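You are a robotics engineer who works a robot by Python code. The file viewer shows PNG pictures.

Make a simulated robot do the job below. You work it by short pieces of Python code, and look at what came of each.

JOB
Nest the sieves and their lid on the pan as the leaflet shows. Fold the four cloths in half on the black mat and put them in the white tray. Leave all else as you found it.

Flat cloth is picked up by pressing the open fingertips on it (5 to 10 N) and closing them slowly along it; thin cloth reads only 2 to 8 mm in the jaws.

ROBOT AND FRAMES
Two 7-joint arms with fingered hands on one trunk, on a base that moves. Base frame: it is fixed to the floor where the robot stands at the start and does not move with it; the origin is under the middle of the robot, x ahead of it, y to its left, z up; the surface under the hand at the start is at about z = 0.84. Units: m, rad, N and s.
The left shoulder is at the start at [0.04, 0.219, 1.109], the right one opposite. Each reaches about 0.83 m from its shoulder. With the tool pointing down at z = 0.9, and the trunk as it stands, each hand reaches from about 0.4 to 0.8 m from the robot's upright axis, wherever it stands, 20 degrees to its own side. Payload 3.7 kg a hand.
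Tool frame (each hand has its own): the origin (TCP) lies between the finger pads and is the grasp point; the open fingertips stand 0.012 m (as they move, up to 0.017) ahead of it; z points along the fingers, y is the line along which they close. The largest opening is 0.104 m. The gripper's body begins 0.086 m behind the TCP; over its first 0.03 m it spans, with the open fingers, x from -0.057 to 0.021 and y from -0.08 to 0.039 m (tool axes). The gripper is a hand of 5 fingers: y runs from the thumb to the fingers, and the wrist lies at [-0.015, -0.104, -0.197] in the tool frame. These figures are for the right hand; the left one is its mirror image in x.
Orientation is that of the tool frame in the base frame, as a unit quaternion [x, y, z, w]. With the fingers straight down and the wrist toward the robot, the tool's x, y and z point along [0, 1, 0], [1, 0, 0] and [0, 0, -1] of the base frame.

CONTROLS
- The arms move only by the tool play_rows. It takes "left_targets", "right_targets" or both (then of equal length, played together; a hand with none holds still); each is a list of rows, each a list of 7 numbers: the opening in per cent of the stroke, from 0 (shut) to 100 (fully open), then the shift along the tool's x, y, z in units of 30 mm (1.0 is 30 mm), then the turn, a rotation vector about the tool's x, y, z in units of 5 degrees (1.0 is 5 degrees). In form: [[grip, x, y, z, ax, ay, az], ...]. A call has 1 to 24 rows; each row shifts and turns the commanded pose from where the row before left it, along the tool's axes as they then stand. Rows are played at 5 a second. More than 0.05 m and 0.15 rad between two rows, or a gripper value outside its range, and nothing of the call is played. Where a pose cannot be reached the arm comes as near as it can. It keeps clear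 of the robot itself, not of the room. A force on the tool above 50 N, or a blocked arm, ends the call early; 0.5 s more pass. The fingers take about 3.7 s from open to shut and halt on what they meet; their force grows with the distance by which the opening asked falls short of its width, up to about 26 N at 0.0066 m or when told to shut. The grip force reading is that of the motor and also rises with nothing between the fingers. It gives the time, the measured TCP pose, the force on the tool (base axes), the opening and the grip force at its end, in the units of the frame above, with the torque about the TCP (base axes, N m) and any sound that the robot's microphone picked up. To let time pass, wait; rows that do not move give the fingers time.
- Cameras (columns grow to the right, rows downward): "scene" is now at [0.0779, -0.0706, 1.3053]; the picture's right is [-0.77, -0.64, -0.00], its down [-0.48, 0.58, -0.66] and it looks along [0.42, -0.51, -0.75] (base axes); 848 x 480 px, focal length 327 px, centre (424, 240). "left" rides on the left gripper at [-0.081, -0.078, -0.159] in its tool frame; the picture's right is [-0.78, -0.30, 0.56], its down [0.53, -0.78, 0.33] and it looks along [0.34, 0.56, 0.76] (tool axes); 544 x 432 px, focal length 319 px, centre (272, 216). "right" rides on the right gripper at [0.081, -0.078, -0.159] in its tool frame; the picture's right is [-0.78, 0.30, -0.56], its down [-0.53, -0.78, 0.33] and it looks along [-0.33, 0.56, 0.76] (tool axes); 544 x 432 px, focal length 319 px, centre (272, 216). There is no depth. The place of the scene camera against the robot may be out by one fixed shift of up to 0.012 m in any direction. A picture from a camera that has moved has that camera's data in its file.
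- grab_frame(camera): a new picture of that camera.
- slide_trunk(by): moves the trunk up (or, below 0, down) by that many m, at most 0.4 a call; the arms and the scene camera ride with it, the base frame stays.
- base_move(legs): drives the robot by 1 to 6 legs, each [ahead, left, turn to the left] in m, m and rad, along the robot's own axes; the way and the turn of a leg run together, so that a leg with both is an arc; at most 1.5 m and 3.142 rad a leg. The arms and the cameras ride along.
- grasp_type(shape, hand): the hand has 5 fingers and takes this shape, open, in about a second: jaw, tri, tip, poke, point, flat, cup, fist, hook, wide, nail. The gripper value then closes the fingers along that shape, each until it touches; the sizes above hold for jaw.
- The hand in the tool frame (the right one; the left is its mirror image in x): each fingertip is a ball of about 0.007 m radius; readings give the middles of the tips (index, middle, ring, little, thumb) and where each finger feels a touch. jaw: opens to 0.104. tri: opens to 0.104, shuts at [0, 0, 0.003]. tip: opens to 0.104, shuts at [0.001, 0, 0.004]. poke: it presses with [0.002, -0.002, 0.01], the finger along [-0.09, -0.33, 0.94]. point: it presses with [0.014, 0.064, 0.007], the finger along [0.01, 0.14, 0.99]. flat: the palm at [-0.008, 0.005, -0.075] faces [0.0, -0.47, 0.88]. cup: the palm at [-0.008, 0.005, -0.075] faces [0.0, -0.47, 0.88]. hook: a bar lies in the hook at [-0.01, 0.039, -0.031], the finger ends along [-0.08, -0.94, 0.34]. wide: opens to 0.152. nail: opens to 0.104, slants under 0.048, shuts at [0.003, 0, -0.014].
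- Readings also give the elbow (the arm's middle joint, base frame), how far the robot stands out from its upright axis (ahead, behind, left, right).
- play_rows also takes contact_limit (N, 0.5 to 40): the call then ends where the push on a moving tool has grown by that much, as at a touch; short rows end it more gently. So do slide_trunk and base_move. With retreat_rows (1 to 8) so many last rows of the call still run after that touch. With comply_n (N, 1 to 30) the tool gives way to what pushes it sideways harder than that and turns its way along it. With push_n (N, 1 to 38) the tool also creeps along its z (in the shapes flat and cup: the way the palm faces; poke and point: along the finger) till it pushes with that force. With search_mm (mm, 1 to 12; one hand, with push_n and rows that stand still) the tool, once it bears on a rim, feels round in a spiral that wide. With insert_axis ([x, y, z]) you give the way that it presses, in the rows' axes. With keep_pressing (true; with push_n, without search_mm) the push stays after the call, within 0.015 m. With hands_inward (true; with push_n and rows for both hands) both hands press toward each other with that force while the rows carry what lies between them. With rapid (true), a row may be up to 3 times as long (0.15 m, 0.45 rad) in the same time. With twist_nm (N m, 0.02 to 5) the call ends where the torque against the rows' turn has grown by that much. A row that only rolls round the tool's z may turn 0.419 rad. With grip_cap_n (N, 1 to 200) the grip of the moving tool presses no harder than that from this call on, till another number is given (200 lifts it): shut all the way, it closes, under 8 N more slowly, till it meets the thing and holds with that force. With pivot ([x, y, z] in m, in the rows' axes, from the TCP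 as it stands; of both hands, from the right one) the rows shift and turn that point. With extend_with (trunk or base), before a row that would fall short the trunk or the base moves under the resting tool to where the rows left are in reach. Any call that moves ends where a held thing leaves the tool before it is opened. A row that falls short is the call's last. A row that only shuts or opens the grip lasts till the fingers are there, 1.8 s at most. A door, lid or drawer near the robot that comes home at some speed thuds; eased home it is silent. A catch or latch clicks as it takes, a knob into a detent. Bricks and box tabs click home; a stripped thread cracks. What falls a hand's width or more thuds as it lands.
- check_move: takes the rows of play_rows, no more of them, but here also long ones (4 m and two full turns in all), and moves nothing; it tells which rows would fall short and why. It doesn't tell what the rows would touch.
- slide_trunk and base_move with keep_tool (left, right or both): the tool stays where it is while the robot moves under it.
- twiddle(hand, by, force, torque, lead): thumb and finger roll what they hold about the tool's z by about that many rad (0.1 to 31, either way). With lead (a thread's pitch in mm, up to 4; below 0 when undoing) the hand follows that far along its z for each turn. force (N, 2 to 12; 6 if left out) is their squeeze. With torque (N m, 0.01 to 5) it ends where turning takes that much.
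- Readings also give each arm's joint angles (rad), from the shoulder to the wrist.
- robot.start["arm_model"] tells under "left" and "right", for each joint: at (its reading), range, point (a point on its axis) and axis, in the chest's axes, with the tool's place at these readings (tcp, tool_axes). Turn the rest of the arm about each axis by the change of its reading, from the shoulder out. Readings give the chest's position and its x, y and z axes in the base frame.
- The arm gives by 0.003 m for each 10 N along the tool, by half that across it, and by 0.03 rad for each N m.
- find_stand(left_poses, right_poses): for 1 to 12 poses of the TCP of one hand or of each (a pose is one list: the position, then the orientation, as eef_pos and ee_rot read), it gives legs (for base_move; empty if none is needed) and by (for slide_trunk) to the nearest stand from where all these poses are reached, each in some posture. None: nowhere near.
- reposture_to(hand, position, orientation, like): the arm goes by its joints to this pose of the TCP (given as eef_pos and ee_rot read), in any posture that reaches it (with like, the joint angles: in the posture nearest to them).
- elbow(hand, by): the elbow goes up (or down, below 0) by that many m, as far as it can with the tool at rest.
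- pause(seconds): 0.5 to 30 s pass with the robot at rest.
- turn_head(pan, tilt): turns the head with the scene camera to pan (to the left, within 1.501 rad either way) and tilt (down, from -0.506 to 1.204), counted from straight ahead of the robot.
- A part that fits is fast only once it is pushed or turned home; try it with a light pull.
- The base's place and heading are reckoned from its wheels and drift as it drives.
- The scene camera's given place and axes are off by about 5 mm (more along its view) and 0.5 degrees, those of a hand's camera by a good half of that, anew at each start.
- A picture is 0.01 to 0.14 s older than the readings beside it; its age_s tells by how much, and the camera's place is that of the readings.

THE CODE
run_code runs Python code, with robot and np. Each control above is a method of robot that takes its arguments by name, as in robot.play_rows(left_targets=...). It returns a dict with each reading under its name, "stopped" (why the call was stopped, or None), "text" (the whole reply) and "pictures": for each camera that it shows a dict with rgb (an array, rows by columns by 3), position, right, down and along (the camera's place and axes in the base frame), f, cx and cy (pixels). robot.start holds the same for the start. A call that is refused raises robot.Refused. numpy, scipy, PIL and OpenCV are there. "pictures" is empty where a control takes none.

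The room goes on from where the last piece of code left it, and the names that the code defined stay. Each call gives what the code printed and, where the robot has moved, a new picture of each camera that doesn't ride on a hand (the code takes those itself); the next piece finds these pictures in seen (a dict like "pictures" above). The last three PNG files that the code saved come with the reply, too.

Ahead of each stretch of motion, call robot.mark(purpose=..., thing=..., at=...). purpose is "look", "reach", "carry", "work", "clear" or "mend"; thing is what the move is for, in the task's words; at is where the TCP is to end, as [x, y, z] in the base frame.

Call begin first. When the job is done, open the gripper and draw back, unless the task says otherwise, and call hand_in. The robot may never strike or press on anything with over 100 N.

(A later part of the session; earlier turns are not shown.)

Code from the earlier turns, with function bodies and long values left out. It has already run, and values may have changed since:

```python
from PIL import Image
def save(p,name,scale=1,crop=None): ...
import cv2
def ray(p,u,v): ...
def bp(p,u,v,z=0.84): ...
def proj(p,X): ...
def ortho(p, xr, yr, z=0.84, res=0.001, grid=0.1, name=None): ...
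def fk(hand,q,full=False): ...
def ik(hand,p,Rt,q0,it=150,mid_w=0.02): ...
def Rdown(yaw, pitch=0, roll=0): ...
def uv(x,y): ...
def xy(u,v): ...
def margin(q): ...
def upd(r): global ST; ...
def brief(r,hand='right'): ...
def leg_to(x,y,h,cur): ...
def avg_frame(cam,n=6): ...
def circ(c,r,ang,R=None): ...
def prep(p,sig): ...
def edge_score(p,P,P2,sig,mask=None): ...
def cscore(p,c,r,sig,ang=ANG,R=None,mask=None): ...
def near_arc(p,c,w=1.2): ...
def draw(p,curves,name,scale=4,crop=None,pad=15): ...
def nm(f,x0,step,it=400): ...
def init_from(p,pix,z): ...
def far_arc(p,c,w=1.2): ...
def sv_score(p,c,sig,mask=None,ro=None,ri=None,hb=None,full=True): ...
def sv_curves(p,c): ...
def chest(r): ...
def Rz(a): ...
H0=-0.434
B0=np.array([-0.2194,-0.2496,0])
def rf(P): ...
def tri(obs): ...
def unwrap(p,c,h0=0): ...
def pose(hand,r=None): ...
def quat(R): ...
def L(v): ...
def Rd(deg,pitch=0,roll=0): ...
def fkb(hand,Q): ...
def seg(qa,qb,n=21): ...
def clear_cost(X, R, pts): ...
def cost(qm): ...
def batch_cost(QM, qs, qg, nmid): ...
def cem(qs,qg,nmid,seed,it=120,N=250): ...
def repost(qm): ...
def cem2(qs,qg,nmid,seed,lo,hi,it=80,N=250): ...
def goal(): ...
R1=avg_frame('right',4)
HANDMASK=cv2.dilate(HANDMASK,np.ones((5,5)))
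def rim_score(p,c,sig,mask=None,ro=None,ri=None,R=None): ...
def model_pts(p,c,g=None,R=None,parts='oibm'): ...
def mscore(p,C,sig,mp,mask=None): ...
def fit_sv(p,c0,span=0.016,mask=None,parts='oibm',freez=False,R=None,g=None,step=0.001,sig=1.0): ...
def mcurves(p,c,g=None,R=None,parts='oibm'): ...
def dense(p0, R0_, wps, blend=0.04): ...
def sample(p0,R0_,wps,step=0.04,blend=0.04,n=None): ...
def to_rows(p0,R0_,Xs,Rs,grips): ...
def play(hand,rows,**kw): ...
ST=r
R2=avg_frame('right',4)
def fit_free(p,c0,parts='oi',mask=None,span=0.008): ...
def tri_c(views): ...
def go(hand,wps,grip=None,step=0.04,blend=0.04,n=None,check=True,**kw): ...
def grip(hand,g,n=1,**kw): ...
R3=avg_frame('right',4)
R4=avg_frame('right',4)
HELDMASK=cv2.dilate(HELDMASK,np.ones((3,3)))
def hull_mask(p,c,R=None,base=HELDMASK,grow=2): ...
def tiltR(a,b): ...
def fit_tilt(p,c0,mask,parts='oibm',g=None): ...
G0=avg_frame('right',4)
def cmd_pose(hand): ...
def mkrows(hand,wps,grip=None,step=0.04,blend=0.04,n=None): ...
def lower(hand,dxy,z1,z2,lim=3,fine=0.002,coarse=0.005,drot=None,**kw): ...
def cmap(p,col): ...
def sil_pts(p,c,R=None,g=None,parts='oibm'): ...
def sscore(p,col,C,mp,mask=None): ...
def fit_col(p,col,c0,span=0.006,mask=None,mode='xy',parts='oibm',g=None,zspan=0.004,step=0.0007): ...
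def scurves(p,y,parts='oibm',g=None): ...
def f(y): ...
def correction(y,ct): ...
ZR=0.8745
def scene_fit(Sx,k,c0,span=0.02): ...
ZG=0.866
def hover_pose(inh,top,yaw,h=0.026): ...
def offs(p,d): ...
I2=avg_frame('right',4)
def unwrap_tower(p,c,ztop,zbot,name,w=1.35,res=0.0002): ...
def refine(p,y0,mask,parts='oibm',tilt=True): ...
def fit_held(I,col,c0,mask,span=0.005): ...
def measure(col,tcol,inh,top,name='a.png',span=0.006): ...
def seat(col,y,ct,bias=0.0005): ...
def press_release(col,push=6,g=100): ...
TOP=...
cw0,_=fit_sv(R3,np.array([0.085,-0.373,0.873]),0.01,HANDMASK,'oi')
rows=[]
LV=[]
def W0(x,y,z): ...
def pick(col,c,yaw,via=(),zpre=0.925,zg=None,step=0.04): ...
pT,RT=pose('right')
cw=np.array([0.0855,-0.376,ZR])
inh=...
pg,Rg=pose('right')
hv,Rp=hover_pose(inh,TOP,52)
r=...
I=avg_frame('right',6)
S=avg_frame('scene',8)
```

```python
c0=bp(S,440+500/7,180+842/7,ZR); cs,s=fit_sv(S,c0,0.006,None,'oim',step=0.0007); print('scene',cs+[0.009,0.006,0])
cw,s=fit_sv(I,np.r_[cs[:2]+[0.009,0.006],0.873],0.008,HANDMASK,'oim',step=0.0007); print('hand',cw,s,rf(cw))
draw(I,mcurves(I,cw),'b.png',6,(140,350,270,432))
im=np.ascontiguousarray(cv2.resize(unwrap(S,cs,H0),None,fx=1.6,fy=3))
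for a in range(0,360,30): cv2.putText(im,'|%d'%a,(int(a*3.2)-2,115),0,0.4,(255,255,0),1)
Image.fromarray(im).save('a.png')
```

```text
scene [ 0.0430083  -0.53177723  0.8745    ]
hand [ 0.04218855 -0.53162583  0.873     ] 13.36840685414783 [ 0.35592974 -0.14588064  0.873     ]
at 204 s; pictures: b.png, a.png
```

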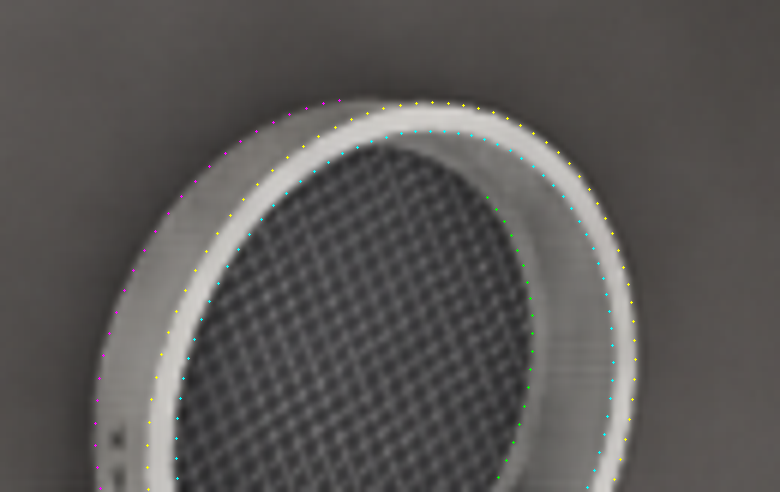

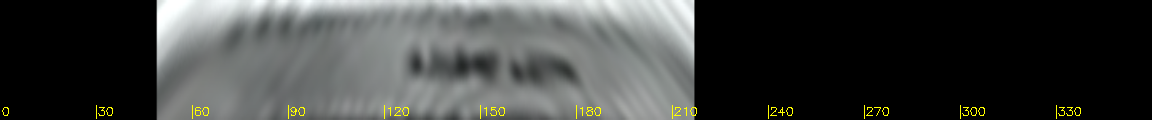

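```python
robot.mark(purpose='mend',thing='white sieve that slipped',at=L(np.r_[cw[:2],0.869]))
Rp=Rd(20); t=np.r_[cw[:2]+[0.0003,0],0.869]
r=go('right',[(W0(0.385,-0.135,0.965),Rd(19)),(np.r_[t[:2],0.915],Rp)],grip=100,step=0.0115,blend=0.02); print(r['right_fingertips'])
if r['right_opening']<0.094: r=grip('right',100)
I=avg_frame('right',4); c2,s=fit_sv(I,cw,0.006,HANDMASK,'oibm',step=0.0007); print(c2,s)
t=np.r_[c2[:2],0.869]
r=go('right',[(t,Rp)],step=0.02)
G0=avg_frame('right',3); pg,Rg=pose('right'); cc,s=fit_sv(G0,c2,0.006,HANDMASK,'oibm',step=0.0007); print('in open hand',(Rg.T@(cc-pg)).round(4))
r=grip('right',0,grip_cap_n=16); print(r['right_touch'],r['right_fingertips'])
G1=avg_frame('right',3); pg,Rg=pose('right'); PG=pg
y,s=fit_held(G1,'white',cc,HELDMASK); inh=Rg.T@(y[:3]-pg); print('in hand',inh.round(4),np.degrees(Rg.T@np.r_[y[3:],0])[:2].round(2),round(s,1))
draw(G1,mcurves(G1,y[:3]),'a.png',4,(150,170,360,400));
```

```text
t 209.4 stop None | pos [0.0395, -0.532, 0.9131] F [-0.3, 0.4, 0.9] T [-0.05, 0.02, -0.01] open 0.098 ff 0.0
[[0.0079, 0.0566, 0.004], [-0.0083, 0.0593, 0.0041], [-0.0256, -0.0067, -0.0564], [-0.0367, -0.0075, -0.0616], [0.0001, -0.0592, 0.0024]]
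[ 0.042933   -0.53382146  0.873     ] 25.166888980455123
t 214.4 stop None | pos [0.0428, -0.5341, 0.8688] F [-0.4, 0.8, 1.0] T [-0.12, 0.03, -0.06] open 0.098 ff 0.0
in open hand [ 0.      0.0001 -0.0042]
t 217.7 stop None | pos [0.0431, -0.5341, 0.8691] F [-0.3, 0.5, 1.0] T [-0.09, 0.04, -0.04] open 0.0824 ff 16.2
[[0.008, 0.0411, -0.0089], [-0.0081, 0.0408, 0.0046], None, None, [0.0014, -0.0393, 0.0034]] [[0.0084, 0.0492, 0.0062], [-0.0096, 0.045, 0.0043], [-0.0246, -0.0069, -0.0611], [-0.0361, -0.0069, -0.0673], [0.0011, -0.0454, 0.0022]]
in hand [ 0.0002  0.0007 -0.0037] [-0.06 -0.08] 18.3
at 218 s; pictures: scene, a.png
```

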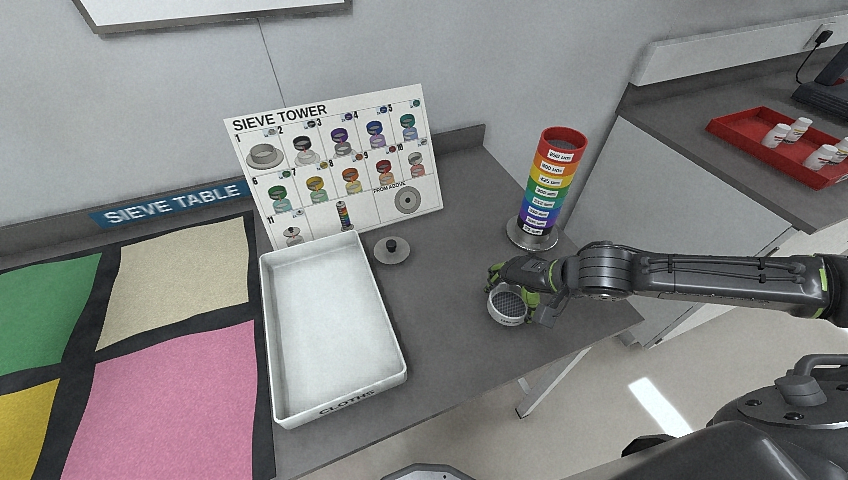

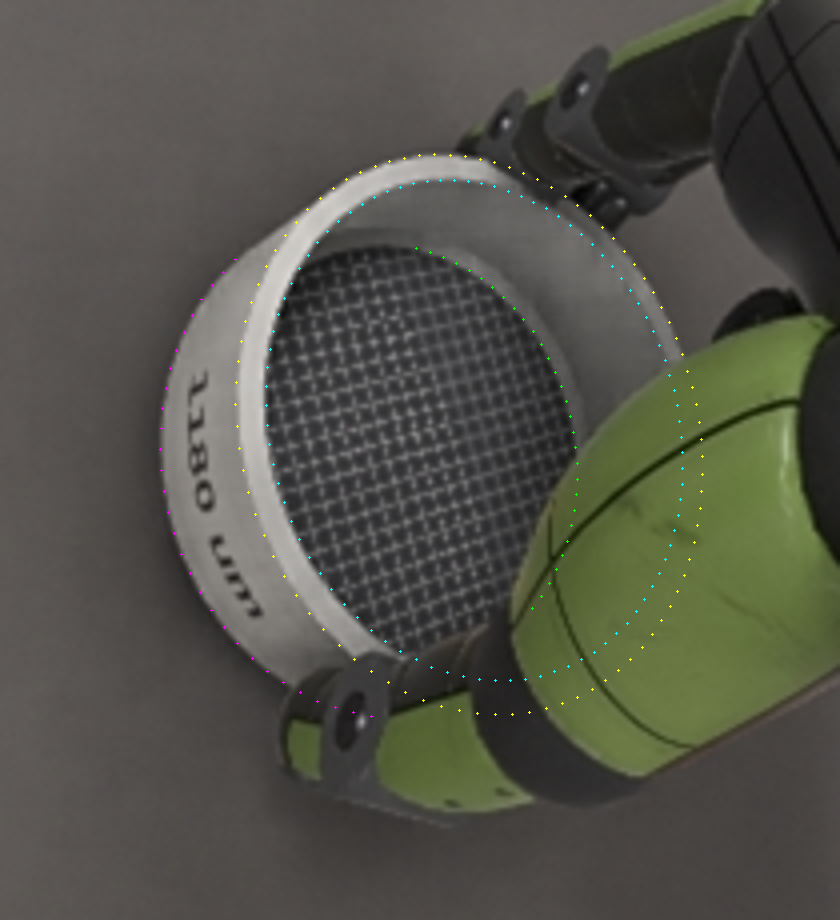

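```python
hv,Rp=hover_pose(inh,TOP,1)
robot.mark(purpose='carry',thing='white sieve onto the red one',at=L(hv-[0,0,0.026]))
r=go('right',[(pg+[0,0,0.015],Rd(20))],step=0.006); print(r.get('right_touch'),r['right_fingertips'])
for i in range(2):
    G2=avg_frame('right',3); p_,R_=pose('right')
    y,s=fit_held(G2,'white',p_+R_@inh,HELDMASK,0.004); print('in hand',(R_.T@(y[:3]-p_)).round(4),np.degrees(R_.T@np.r_[y[3:],0])[:2].round(2),round(s,1))
print(np.abs(G2['rgb'].astype(float)-G1['rgb'])[230:320,215:280].mean())
draw(G2,mcurves(G2,y[:3],R=tiltR(y[3],y[4])),'a.png',4,(150,170,360,400));
```

```text
t 219.0 stop None | pos [0.0434, -0.5335, 0.8841] F [-0.6, 0.6, 0.3] T [-0.09, -0.02, -0.04] open 0.0841 ff 15.9
[[0.0081, 0.0389, -0.0084], [-0.008, 0.0398, 0.004], None, None, [0.0009, -0.0415, 0.0021]] [[0.0084, 0.0492, 0.0062], [-0.0089, 0.0443, 0.0038], [-0.0248, -0.0044, -0.0666], [-0.0368, -0.0065, -0.0698], [-0.0002, -0.047, 0.0032]]
in hand [-0.0002 -0.0011 -0.0033] [ 0.28 -2.54] 17.7
in hand [-0.0002 -0.0011 -0.0033] [ 0.28 -2.54] 18.0
21.443874643874643
at 219 s; pictures: scene, a.png
```

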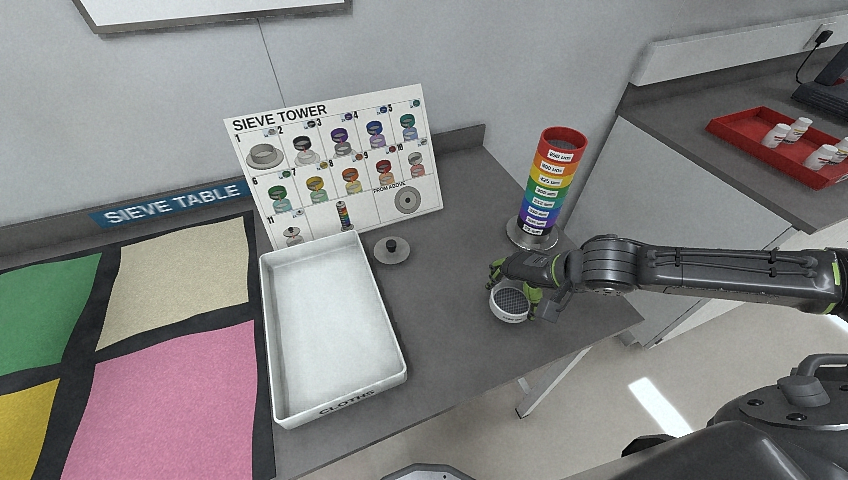

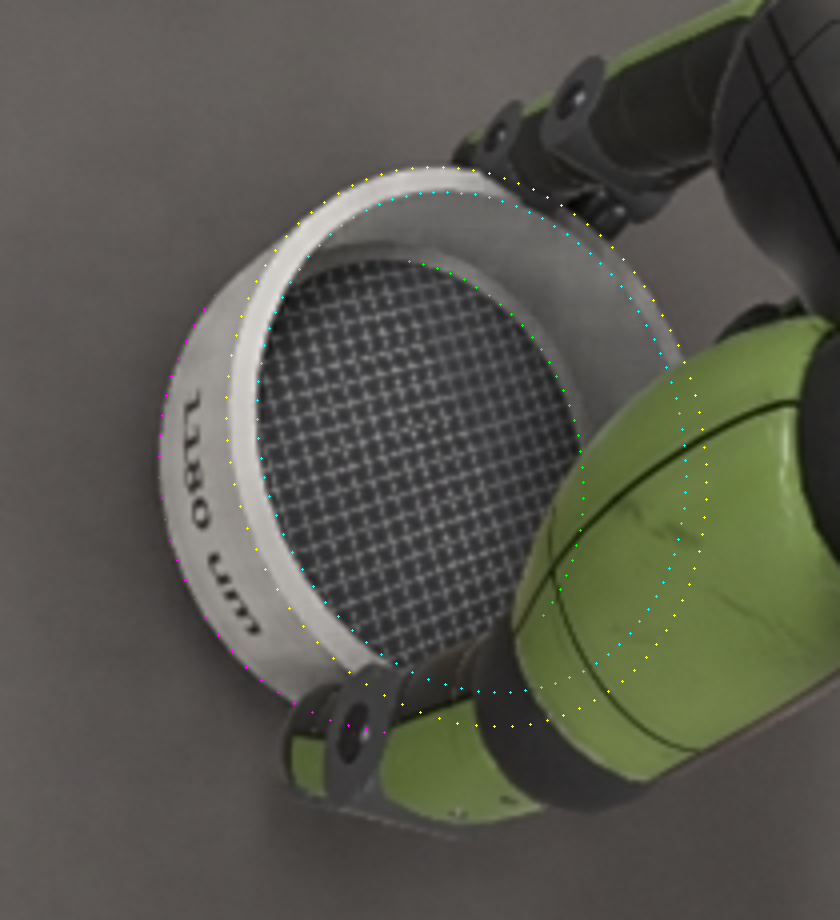

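```python
r=upd(robot.pause(seconds=2)); brief(r); print(r.get('right_touch'),r['right_fingertips'])
G2=avg_frame('right',3); p_,R_=pose('right')
y,s=fit_held(G2,'white',y[:3],HELDMASK,0.004); print('in hand',(R_.T@(y[:3]-p_)).round(4),np.degrees(R_.T@np.r_[y[3:],0])[:2].round(2),round(s,1))
draw(G2,mcurves(G2,y[:3],R=tiltR(y[3],y[4])),'a.png',4,(150,170,360,400));
```

```text
t 221.0 stop None | pos [0.0434, -0.5335, 0.8839] F [-0.5, 0.7, 0.3] T [-0.09, -0.01, -0.04] open 0.0841 ff 15.7
[[0.0083, 0.0386, -0.008], [-0.0084, 0.0397, 0.0036], None, None, [0.002, -0.0424, 0.0022]] [[0.0084, 0.0492, 0.0062], [-0.0089, 0.0443, 0.0038], [-0.0248, -0.0044, -0.0666], [-0.0368, -0.0065, -0.0698], [0.0008, -0.0474, 0.0034]]
in hand [ 0.0002 -0.0012 -0.0033] [ 0.13 -1.15] 17.8
at 221 s; pictures: scene, a.png
```

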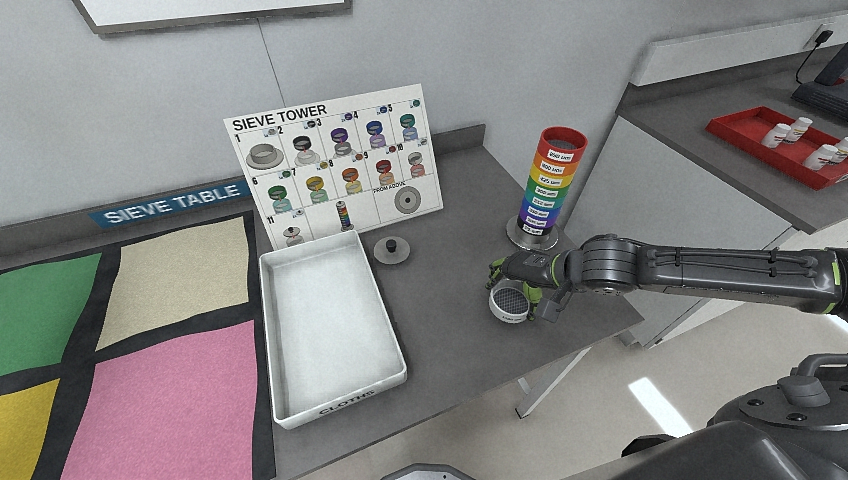

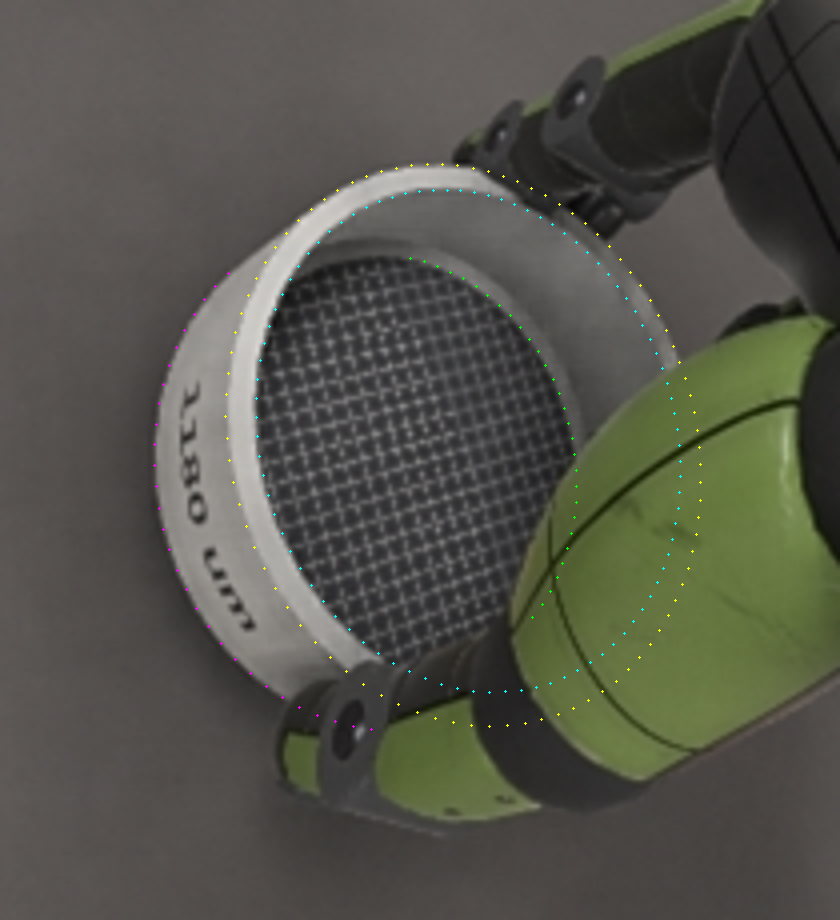

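```python
inh=R_.T@(y[:3]-p_); hv,Rp=hover_pose(inh,TOP,1)
r=go('right',[(np.r_[p_[:2],0.93],Rd(20)),(W0(0.415,-0.18,hv[2]+0.004),Rd(8))],step=0.02); print(r.get('right_touch'),r['right_fingertips'])
tc=r.get('right_touch')
if tc and tc[1] and tc[4] and tc[1][2]>0 and tc[4][2]>0 and not r['stopped']:
    r=go('right',[(hv,Rp)],step=0.025); print(r.get('right_touch'),r['right_joint angles'])
    y,ct=measure('white','red',inh,TOP,span=0.008)
```

```text
t 222.5 stop stopped in row 7 (right hand): the held thing left the tool; the commanded pose is now the measured one | pos [0.0512, -0.5442, 0.9773] F [-0.5, 0.2, 0.9] T [-0.04, 0.01, -0.02] open 0.0447 ff 0.1
None [[0.0074, 0.0443, 0.0044], [-0.0094, 0.0241, 0.0026], [-0.0247, -0.0067, -0.058], [-0.0355, -0.0081, -0.0644], [0.0003, -0.0183, 0.0029]]
at 223 s; pictures: scene
```

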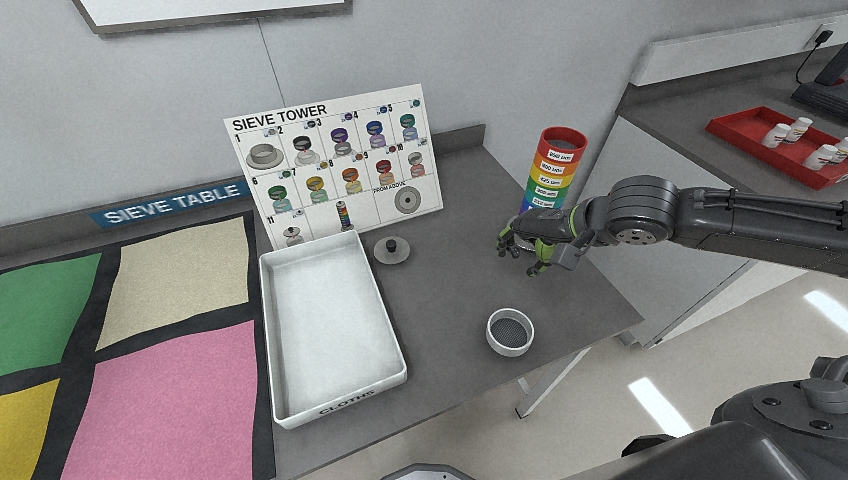

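```python
print(ST['text'].split('right_eef_pos')[1][:700])
r=upd(robot.pause(seconds=0.5)); print(r['right_opening'],r['right_finger_force'],r['right_fingertips'],r.get('right_touch'))
I=avg_frame('right',1); save(I,'a.png',2)
S=avg_frame('scene',6); save(S,'b.png',7,(470,190,620,365))
```

```text
: [0.0512, -0.5442, 0.9773]
right_ee_rot: [0.752, 0.659, 0.001, 0.0]
right_contact_force: [-0.5, 0.2, 0.9]
right_wrist_torque: [-0.04, 0.01, -0.02]
right_opening: 0.0447
right_finger_force: 0.1
right_shape: tri
right_fingertips: [[0.0074, 0.0443, 0.0044], [-0.0094, 0.0241, 0.0026], [-0.0247, -0.0067, -0.058], [-0.0355, -0.0081, -0.0644], [0.0003, -0.0183, 0.0029]]
right_joint angles: [0.614, 1.562, -0.843, 2.33, 1.033, -0.852, 0.642]
right_elbow: [-0.3339, -0.624, 1.2251]
right joints allow a turn about the tool's z of: [2.094, -3.665]
trunk travel left (down, up): [-0.469, 0.002]
robot x, y, heading: [-0.1638, -0.1099, -0.431]
stands out: [0.57, 0.29, 0.58, 0.6]
chest position: [-0.1629, -0
0.0 0.0 [[0.0085, 0.0132, 0.0042], [-0.009, 0.004, 0.0039], [-0.0244, -0.0068, -0.056], [-0.0363, -0.0078, -0.0606], [0.0013, -0.0055, 0.0039]] None
at 224 s; pictures: scene, a.png, b.png
```

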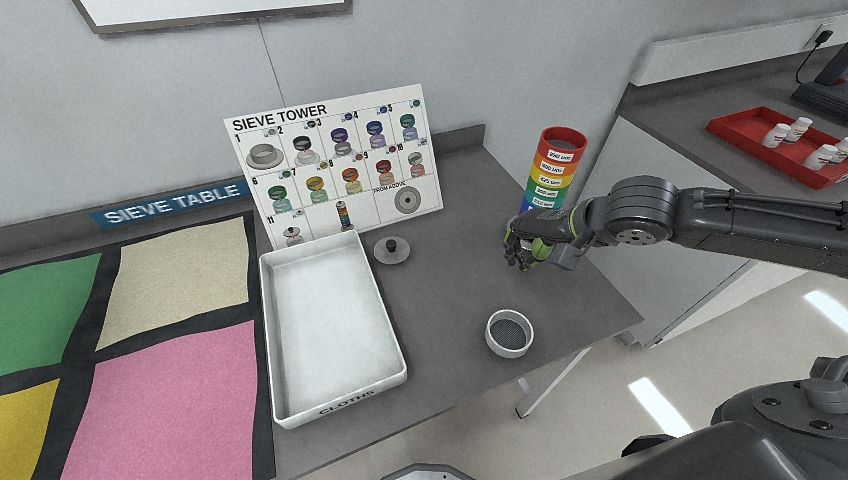

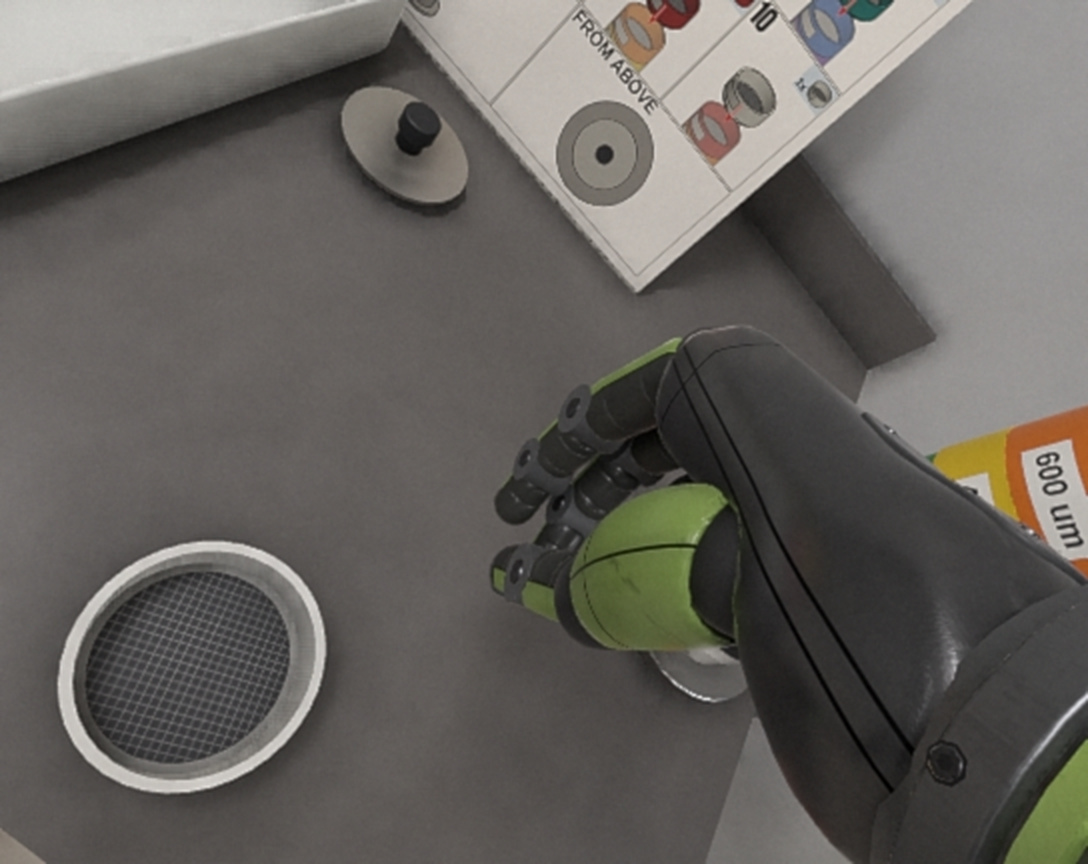

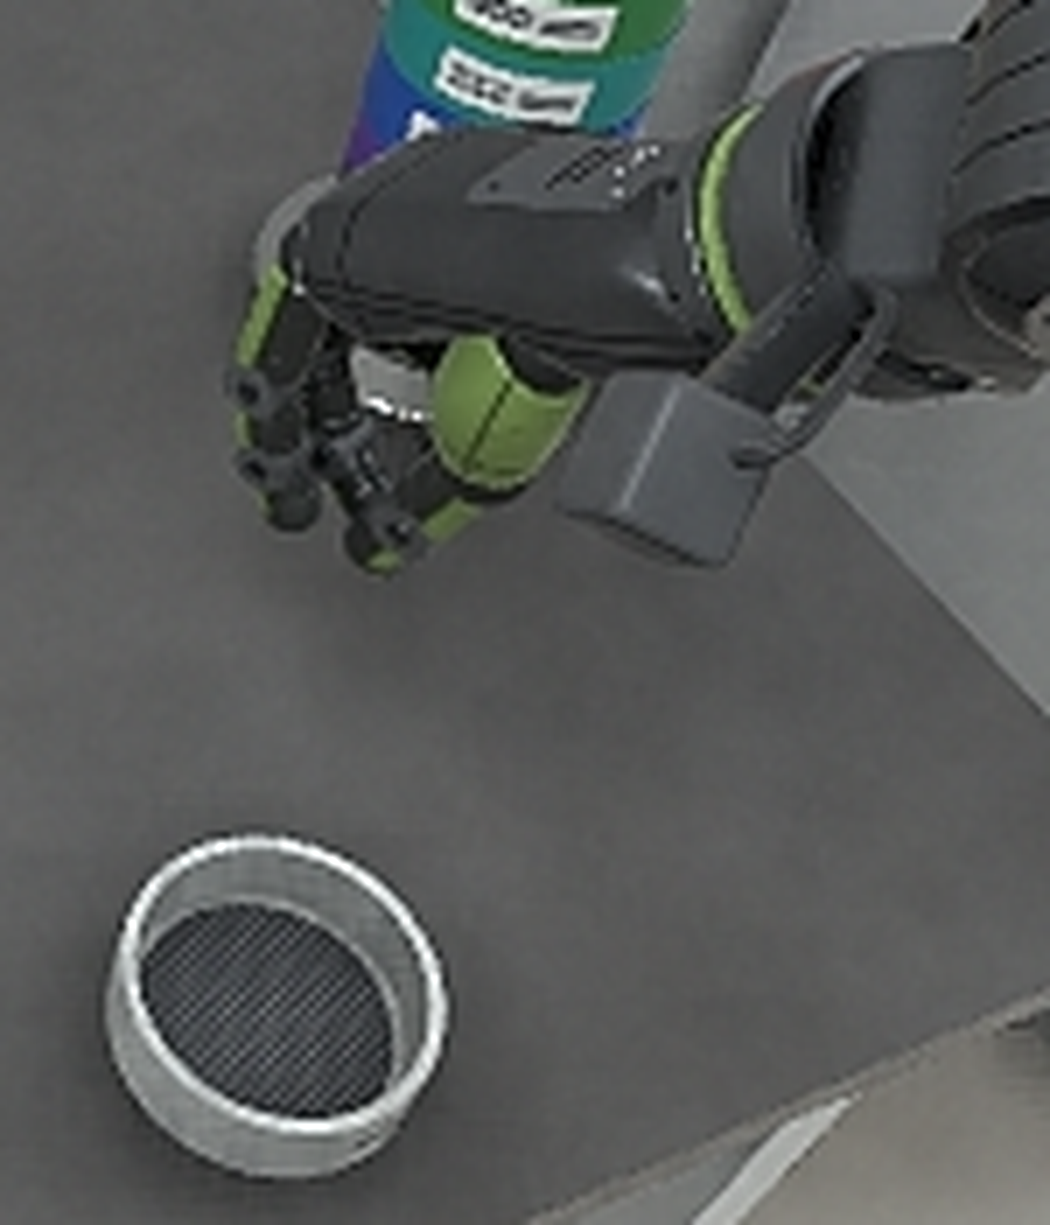

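```python
I=avg_frame('right',4)
c0=bp(I,96,333,0.873); cw,s=fit_sv(I,c0,0.006,None,'oi',step=0.0007); print('hand',cw,s,rf(cw))
cs,s=fit_sv(S,np.r_[cw[:2]-[0.009,0.006],ZR],0.006,None,'oim',step=0.0007); print('scene',cs+[0.009,0.006,0])
im=np.ascontiguousarray(cv2.resize(unwrap(S,cs,H0),None,fx=1.6,fy=3))
for a in range(0,360,30): cv2.putText(im,'|%d'%a,(int(a*3.2)-2,115),0,0.4,(255,255,0),1)
Image.fromarray(im).save('a.png')
def strip(ps,box,sc):
    return np.hstack([np.array(Image.fromarray(p['rgb']).crop(box).resize(((box[2]-box[0])*sc,(box[3]-box[1])*sc),Image.BICUBIC)) for p in ps])
Image.fromarray((255*(strip([R4,I2,G1,G2],(255,165,335,245),5)/255)**0.6).astype(np.uint8)).save('b.png')
```

```text
hand [ 0.00786183 -0.48070504  0.873     ] 28.808004590645723 [ 0.30337305 -0.11411517  0.873     ]
scene [ 0.00760278 -0.47917009  0.8745    ]
at 224 s; pictures: a.png, b.png
```

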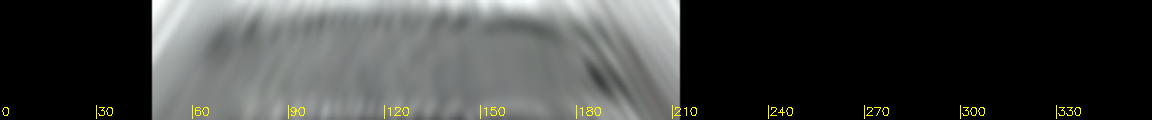

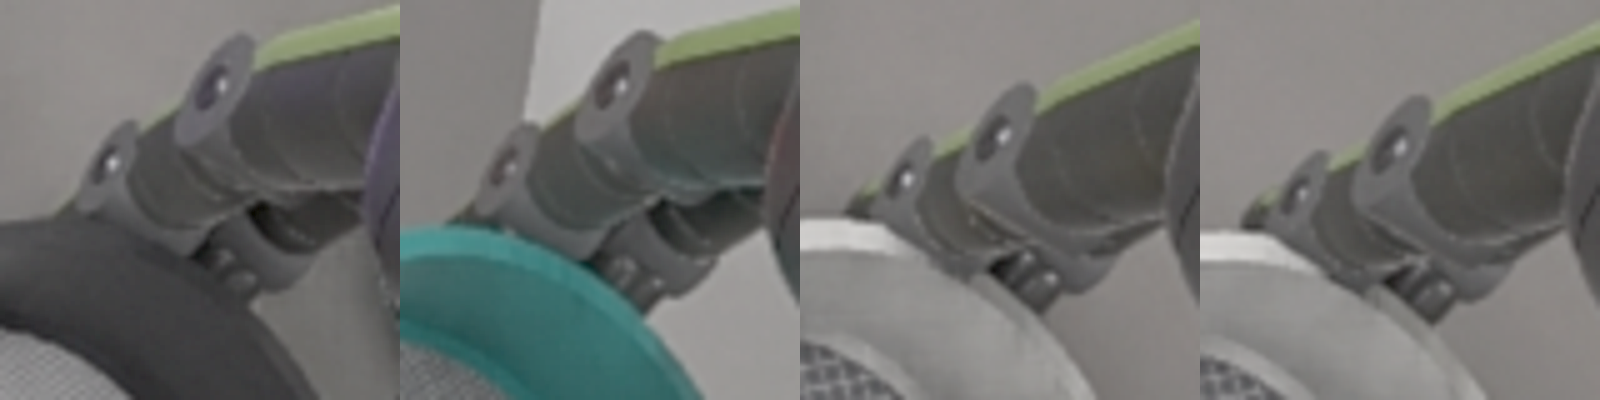

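```python
robot.mark(purpose='mend',thing='white sieve that slipped',at=L(np.r_[cw[:2],0.868]))
Rp=Rd(40); t=np.r_[cw[:2],0.868]
r=go('right',[(W0(0.33,-0.13,0.94),Rd(34)),(np.r_[t[:2],0.905],Rp)],grip=100,step=0.0075,blend=0.02); print(r['right_fingertips'])
I=avg_frame('right',4); c2,s=fit_sv(I,cw,0.006,HANDMASK,'oibm',step=0.0007); print(c2,s)
t=np.r_[c2[:2],0.868]+Rp@[0.001,0,0]
r=go('right',[(t,Rp)],step=0.02); print(r['right_fingertips'])
G0=avg_frame('right',3); pg,Rg=pose('right'); cc,s=fit_sv(G0,c2,0.006,HANDMASK,'oibm',step=0.0007); print('in open hand',(Rg.T@(cc-pg)).round(4))
r=grip('right',0,grip_cap_n=7); print(r.get('right_touch'),r['right_fingertips'])
G1=avg_frame('right',3); save(G1,'a.png',4,(150,150,360,400))
```

```text
t 229.0 stop None | pos [0.0076, -0.4803, 0.9044] F [-0.2, 0.7, 0.8] T [-0.12, 0.03, -0.04] open 0.1038 ff 0.1
[[0.0087, 0.0597, 0.0032], [-0.0095, 0.0597, 0.0042], [-0.0244, -0.0068, -0.056], [-0.0363, -0.0078, -0.0606], [0.0002, -0.06, 0.0022]]
[ 0.0073327  -0.48084096  0.873     ] 22.086469290714415
t 229.8 stop None | pos [0.0074, -0.4793, 0.8682] F [-0.5, 0.5, 0.8] T [-0.1, -0.01, -0.03] open 0.1038 ff 0.1
[[0.0087, 0.0597, 0.0032], [-0.0095, 0.0597, 0.0042], [-0.0244, -0.0068, -0.056], [-0.0363, -0.0078, -0.0606], [0.0002, -0.06, 0.0022]]
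in open hand [-0.0017 -0.0009 -0.0048]
t 231.5 stop None | pos [0.0074, -0.4794, 0.8686] F [-0.4, 0.4, 0.8] T [-0.09, 0.01, -0.02] open 0.0748 ff 6.9
[[0.0066, 0.0405, 0.0035], [-0.0086, 0.0421, 0.0037], None, None, [0.0007, -0.0397, 0.0028]] [[0.0091, 0.0456, 0.0041], [-0.0088, 0.0467, 0.0027], [-0.0249, -0.0072, -0.0606], [-0.0359, -0.0069, -0.0664], [-0.0005, -0.0449, 0.0031]]
at 232 s; pictures: scene, a.png
```

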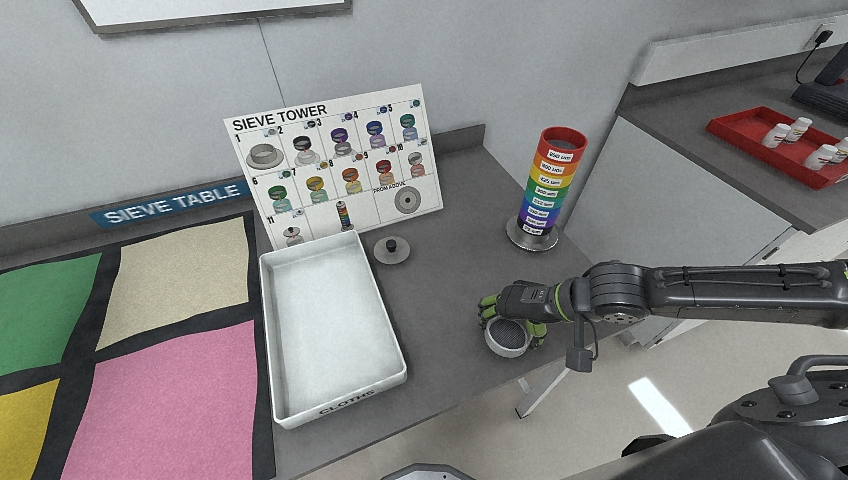

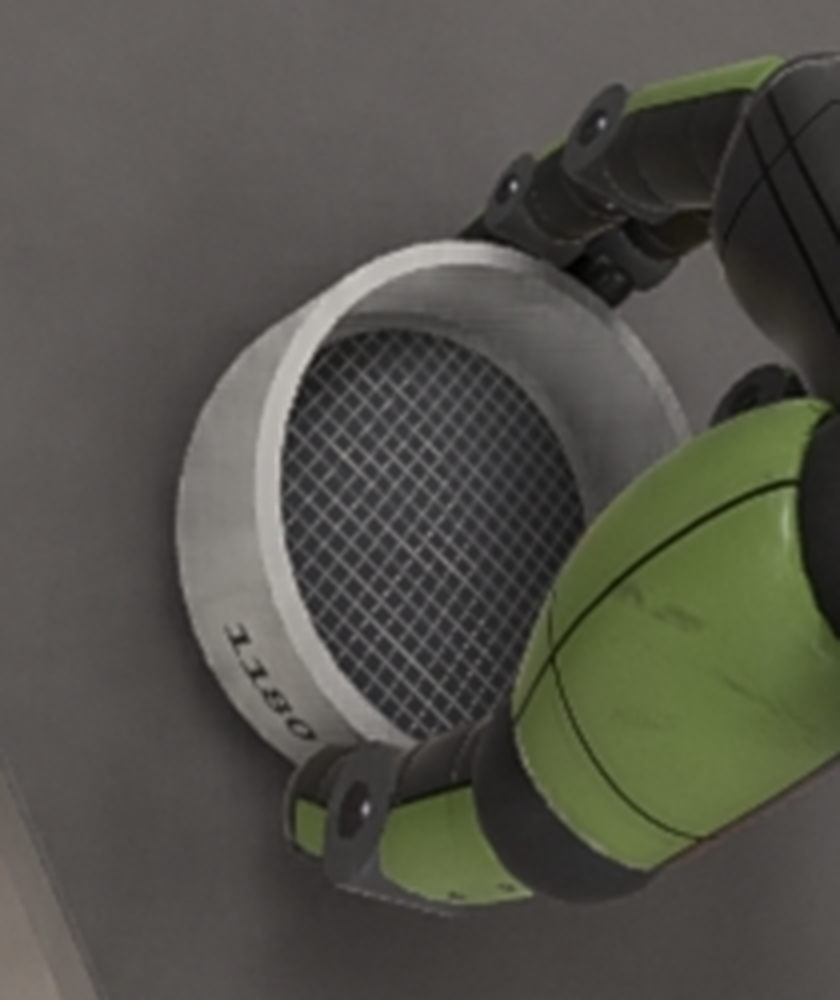

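```python
def pads_ok(r):
    tc=r.get('right_touch'); return bool(tc) and all(tc[i] and tc[i][2]>0.0 for i in (0,1,4)) and not r['stopped']
pg,Rg=pose('right'); PG=pg
y,s=fit_held(G1,'white',cc,HELDMASK); inh=Rg.T@(y[:3]-pg); print('in hand',inh.round(4),np.degrees(Rg.T@np.r_[y[3:],0])[:2].round(2),round(s,1))
hv,Rp=hover_pose(inh,TOP,-32)
robot.mark(purpose='carry',thing='white sieve onto the red one',at=L(hv-[0,0,0.026]))
r=go('right',[(pg+[0,0,0.012],Rd(40)),(W0(0.43,-0.10,0.892),Rd(18))],step=0.022,blend=0.01,grip_cap_n=10); print(r.get('right_touch'))
G2=avg_frame('right',3); p_,R_=pose('right')
y,s=fit_held(G2,'white',p_+R_@inh,HELDMASK,0.004); print('in hand',(R_.T@(y[:3]-p_)).round(4),np.degrees(R_.T@np.r_[y[3:],0])[:2].round(2),round(s,1),pads_ok(r))
save(G2,'a.png',4,(150,150,360,400))
```

```text
in hand [-0.0023  0.0012 -0.004 ] [-0.03  0.23] 17.7
t 233.8 stop None | pos [0.1287, -0.5214, 0.8927] F [-0.3, 0.6, 0.2] T [-0.1, 0.01, -0.04] open 0.0751 ff 9.9
[[0.0075, 0.0409, 0.0043], [-0.0093, 0.0418, 0.0042], None, None, [-0.0002, -0.0395, 0.0025]]
in hand [-0.0023  0.0007 -0.0039] [-0.06  0.19] 18.1 True
at 234 s; pictures: scene, a.png
```

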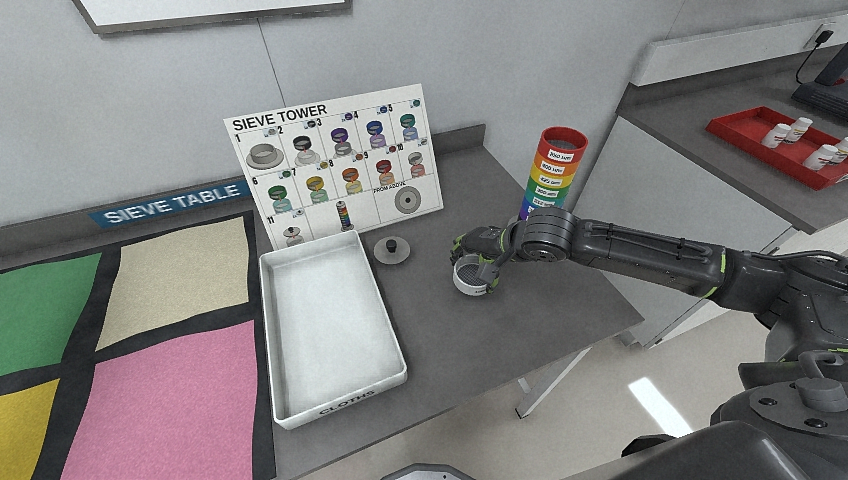

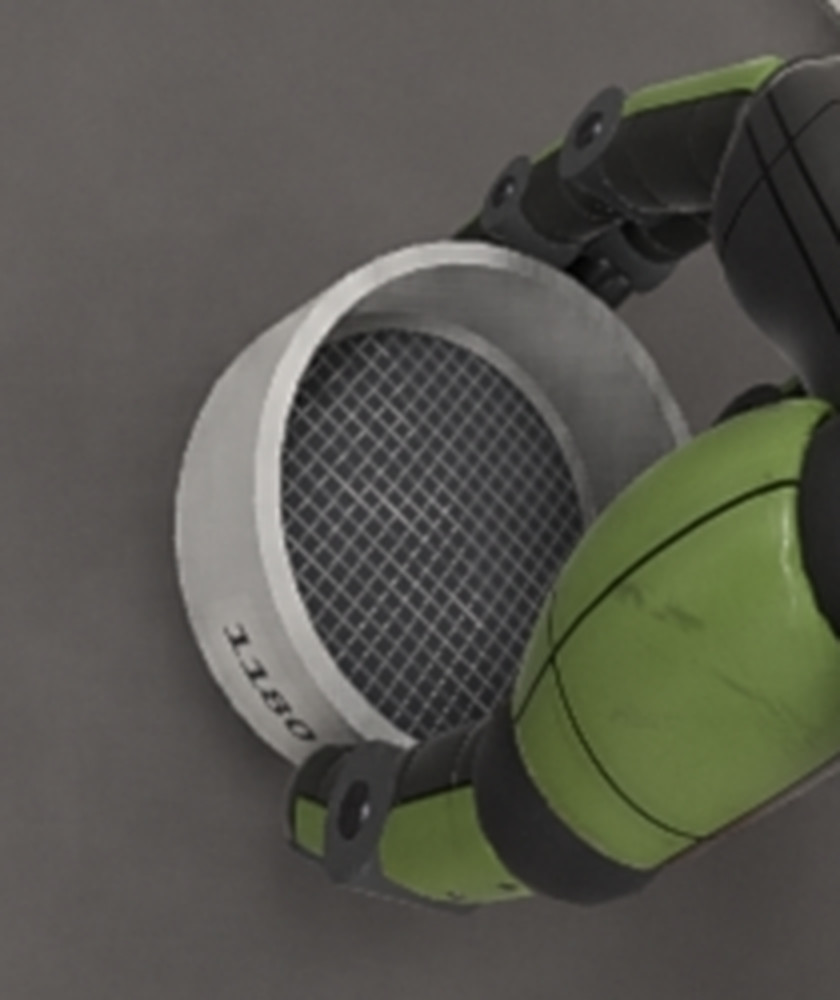

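```python
inh=R_.T@(y[:3]-p_); hv,Rp=hover_pose(inh,TOP,-33)
r=go('right',[(W0(0.46,-0.14,hv[2]+0.008),Rd(-10)),(hv,Rp)],step=0.028,blend=0.05); print(r.get('right_touch'),r['right_joint angles'])
assert pads_ok(r)
y,ct=measure('white','red',inh,TOP,span=0.008)
```

```text
t 237.8 stop None | pos [0.1279, -0.7388, 1.1513] F [-0.1, 0.6, 0.4] T [-0.04, 0.03, -0.03] open 0.0754 ff 10.2
[[0.0067, 0.0415, 0.004], [-0.0085, 0.042, 0.0042], None, None, [-0.001, -0.0385, 0.0033]] [1.244, 1.08, -0.719, 1.637, 0.885, -1.735, 0.82]
held [ 0.1247 -0.7408  1.1548] inhand [-0.0038 -0.     -0.0035] [0.03 0.86] 17.3
top [ 0.1248 -0.7388  1.1014] 7.1 free z [ 0.1248 -0.7385  1.1024] colour [ 0.1254 -0.7397  1.1014] prior [ 0.1262 -0.7403  1.1014] | offset mm [  0.1   2.  -53.4]
at 238 s; pictures: scene, a.png
```

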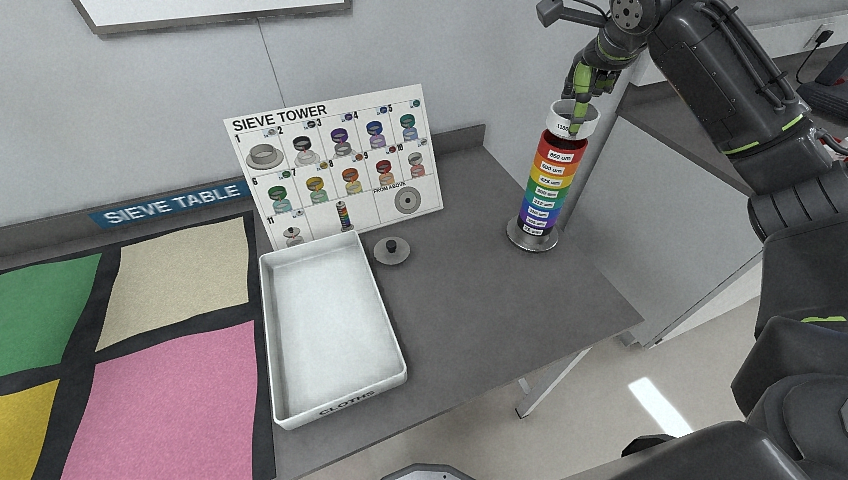

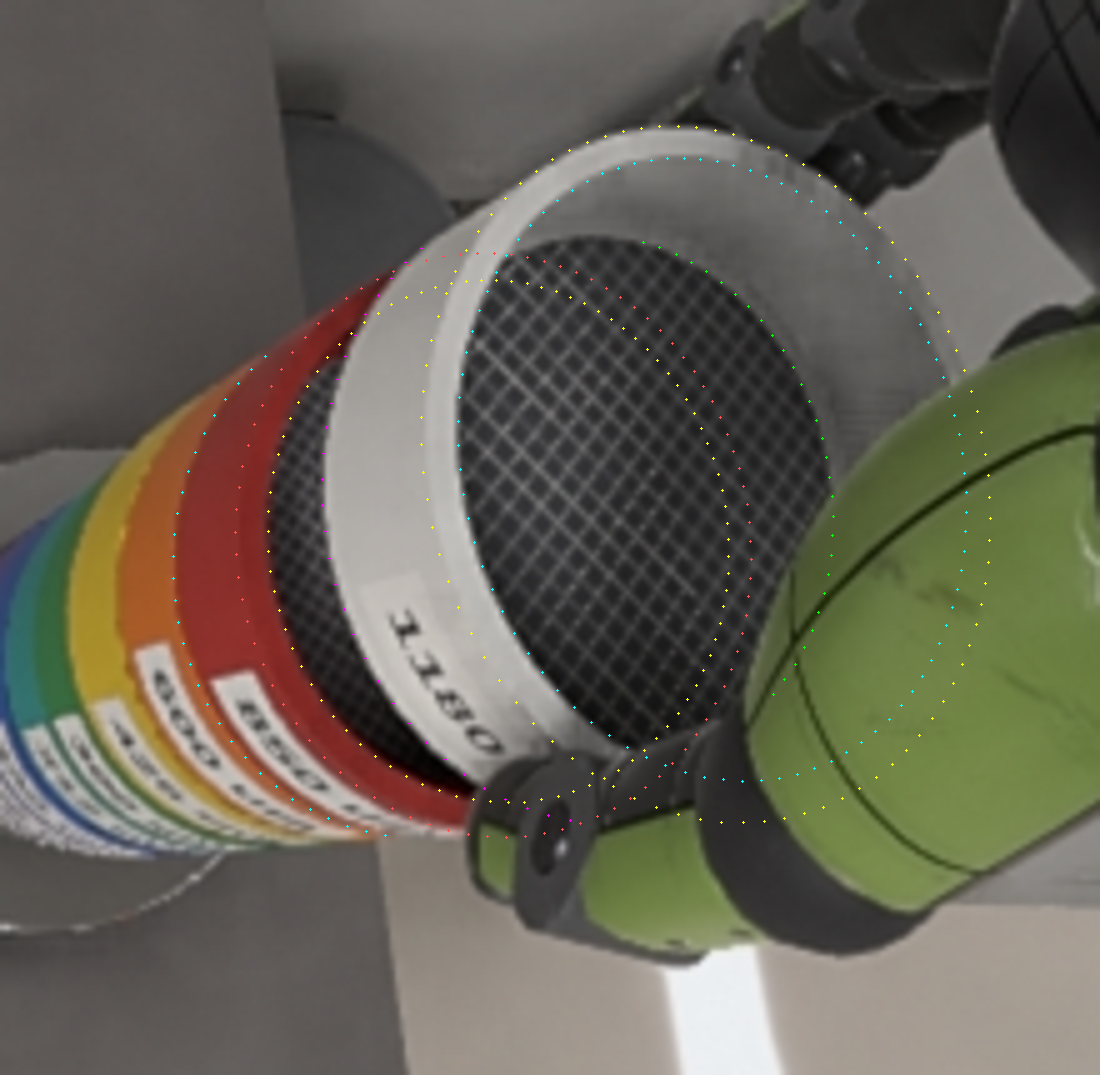

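```python
ct=np.array([0.125,-0.7391,1.1008])
ok=seat('white',y,ct,bias=0.0003); print(ok)
if ok: T,TOP=press_release('white',push=5)
```

```text
dxy mm [0.2 1.4] rot [-0.5  0.7 -0. ] seated z 1.1253
t 240.9 stop stopped in row 13 (right hand): the force on the tool changed by as much as was asked; the commanded pose now lies on the row's line, as far along as the tool got | pos [0.1277, -0.7373, 1.1248] F [-0.2, 0.4, 1.5] T [0.01, 0.01, 0.01] open 0.0754 ff 10.2
now [ 0.125  -0.7392  1.1282] rise mm 27.4 tcp-zs mm -0.5 excess by kinematics mm 0.6 tilt [-0.03  0.7 ] 17.2
True
t 241.8 stop None | pos [0.128, -0.7369, 1.1243] F [-0.1, 0.5, 4.1] T [0.08, 0.08, 0.0] open 0.0754 ff 10.1
t 243.5 stop None | pos [0.1278, -0.737, 1.1226] F [-0.5, 0.4, 0.9] T [0.0, 0.0, 0.02] open 0.1024 ff 0.1
released: top [ 0.1254 -0.7393  1.1274] tilt fit [ 0.1254 -0.7393  1.1273] [0.17 0.72] 14.0
at 244 s; pictures: scene, a.png, b.png
```

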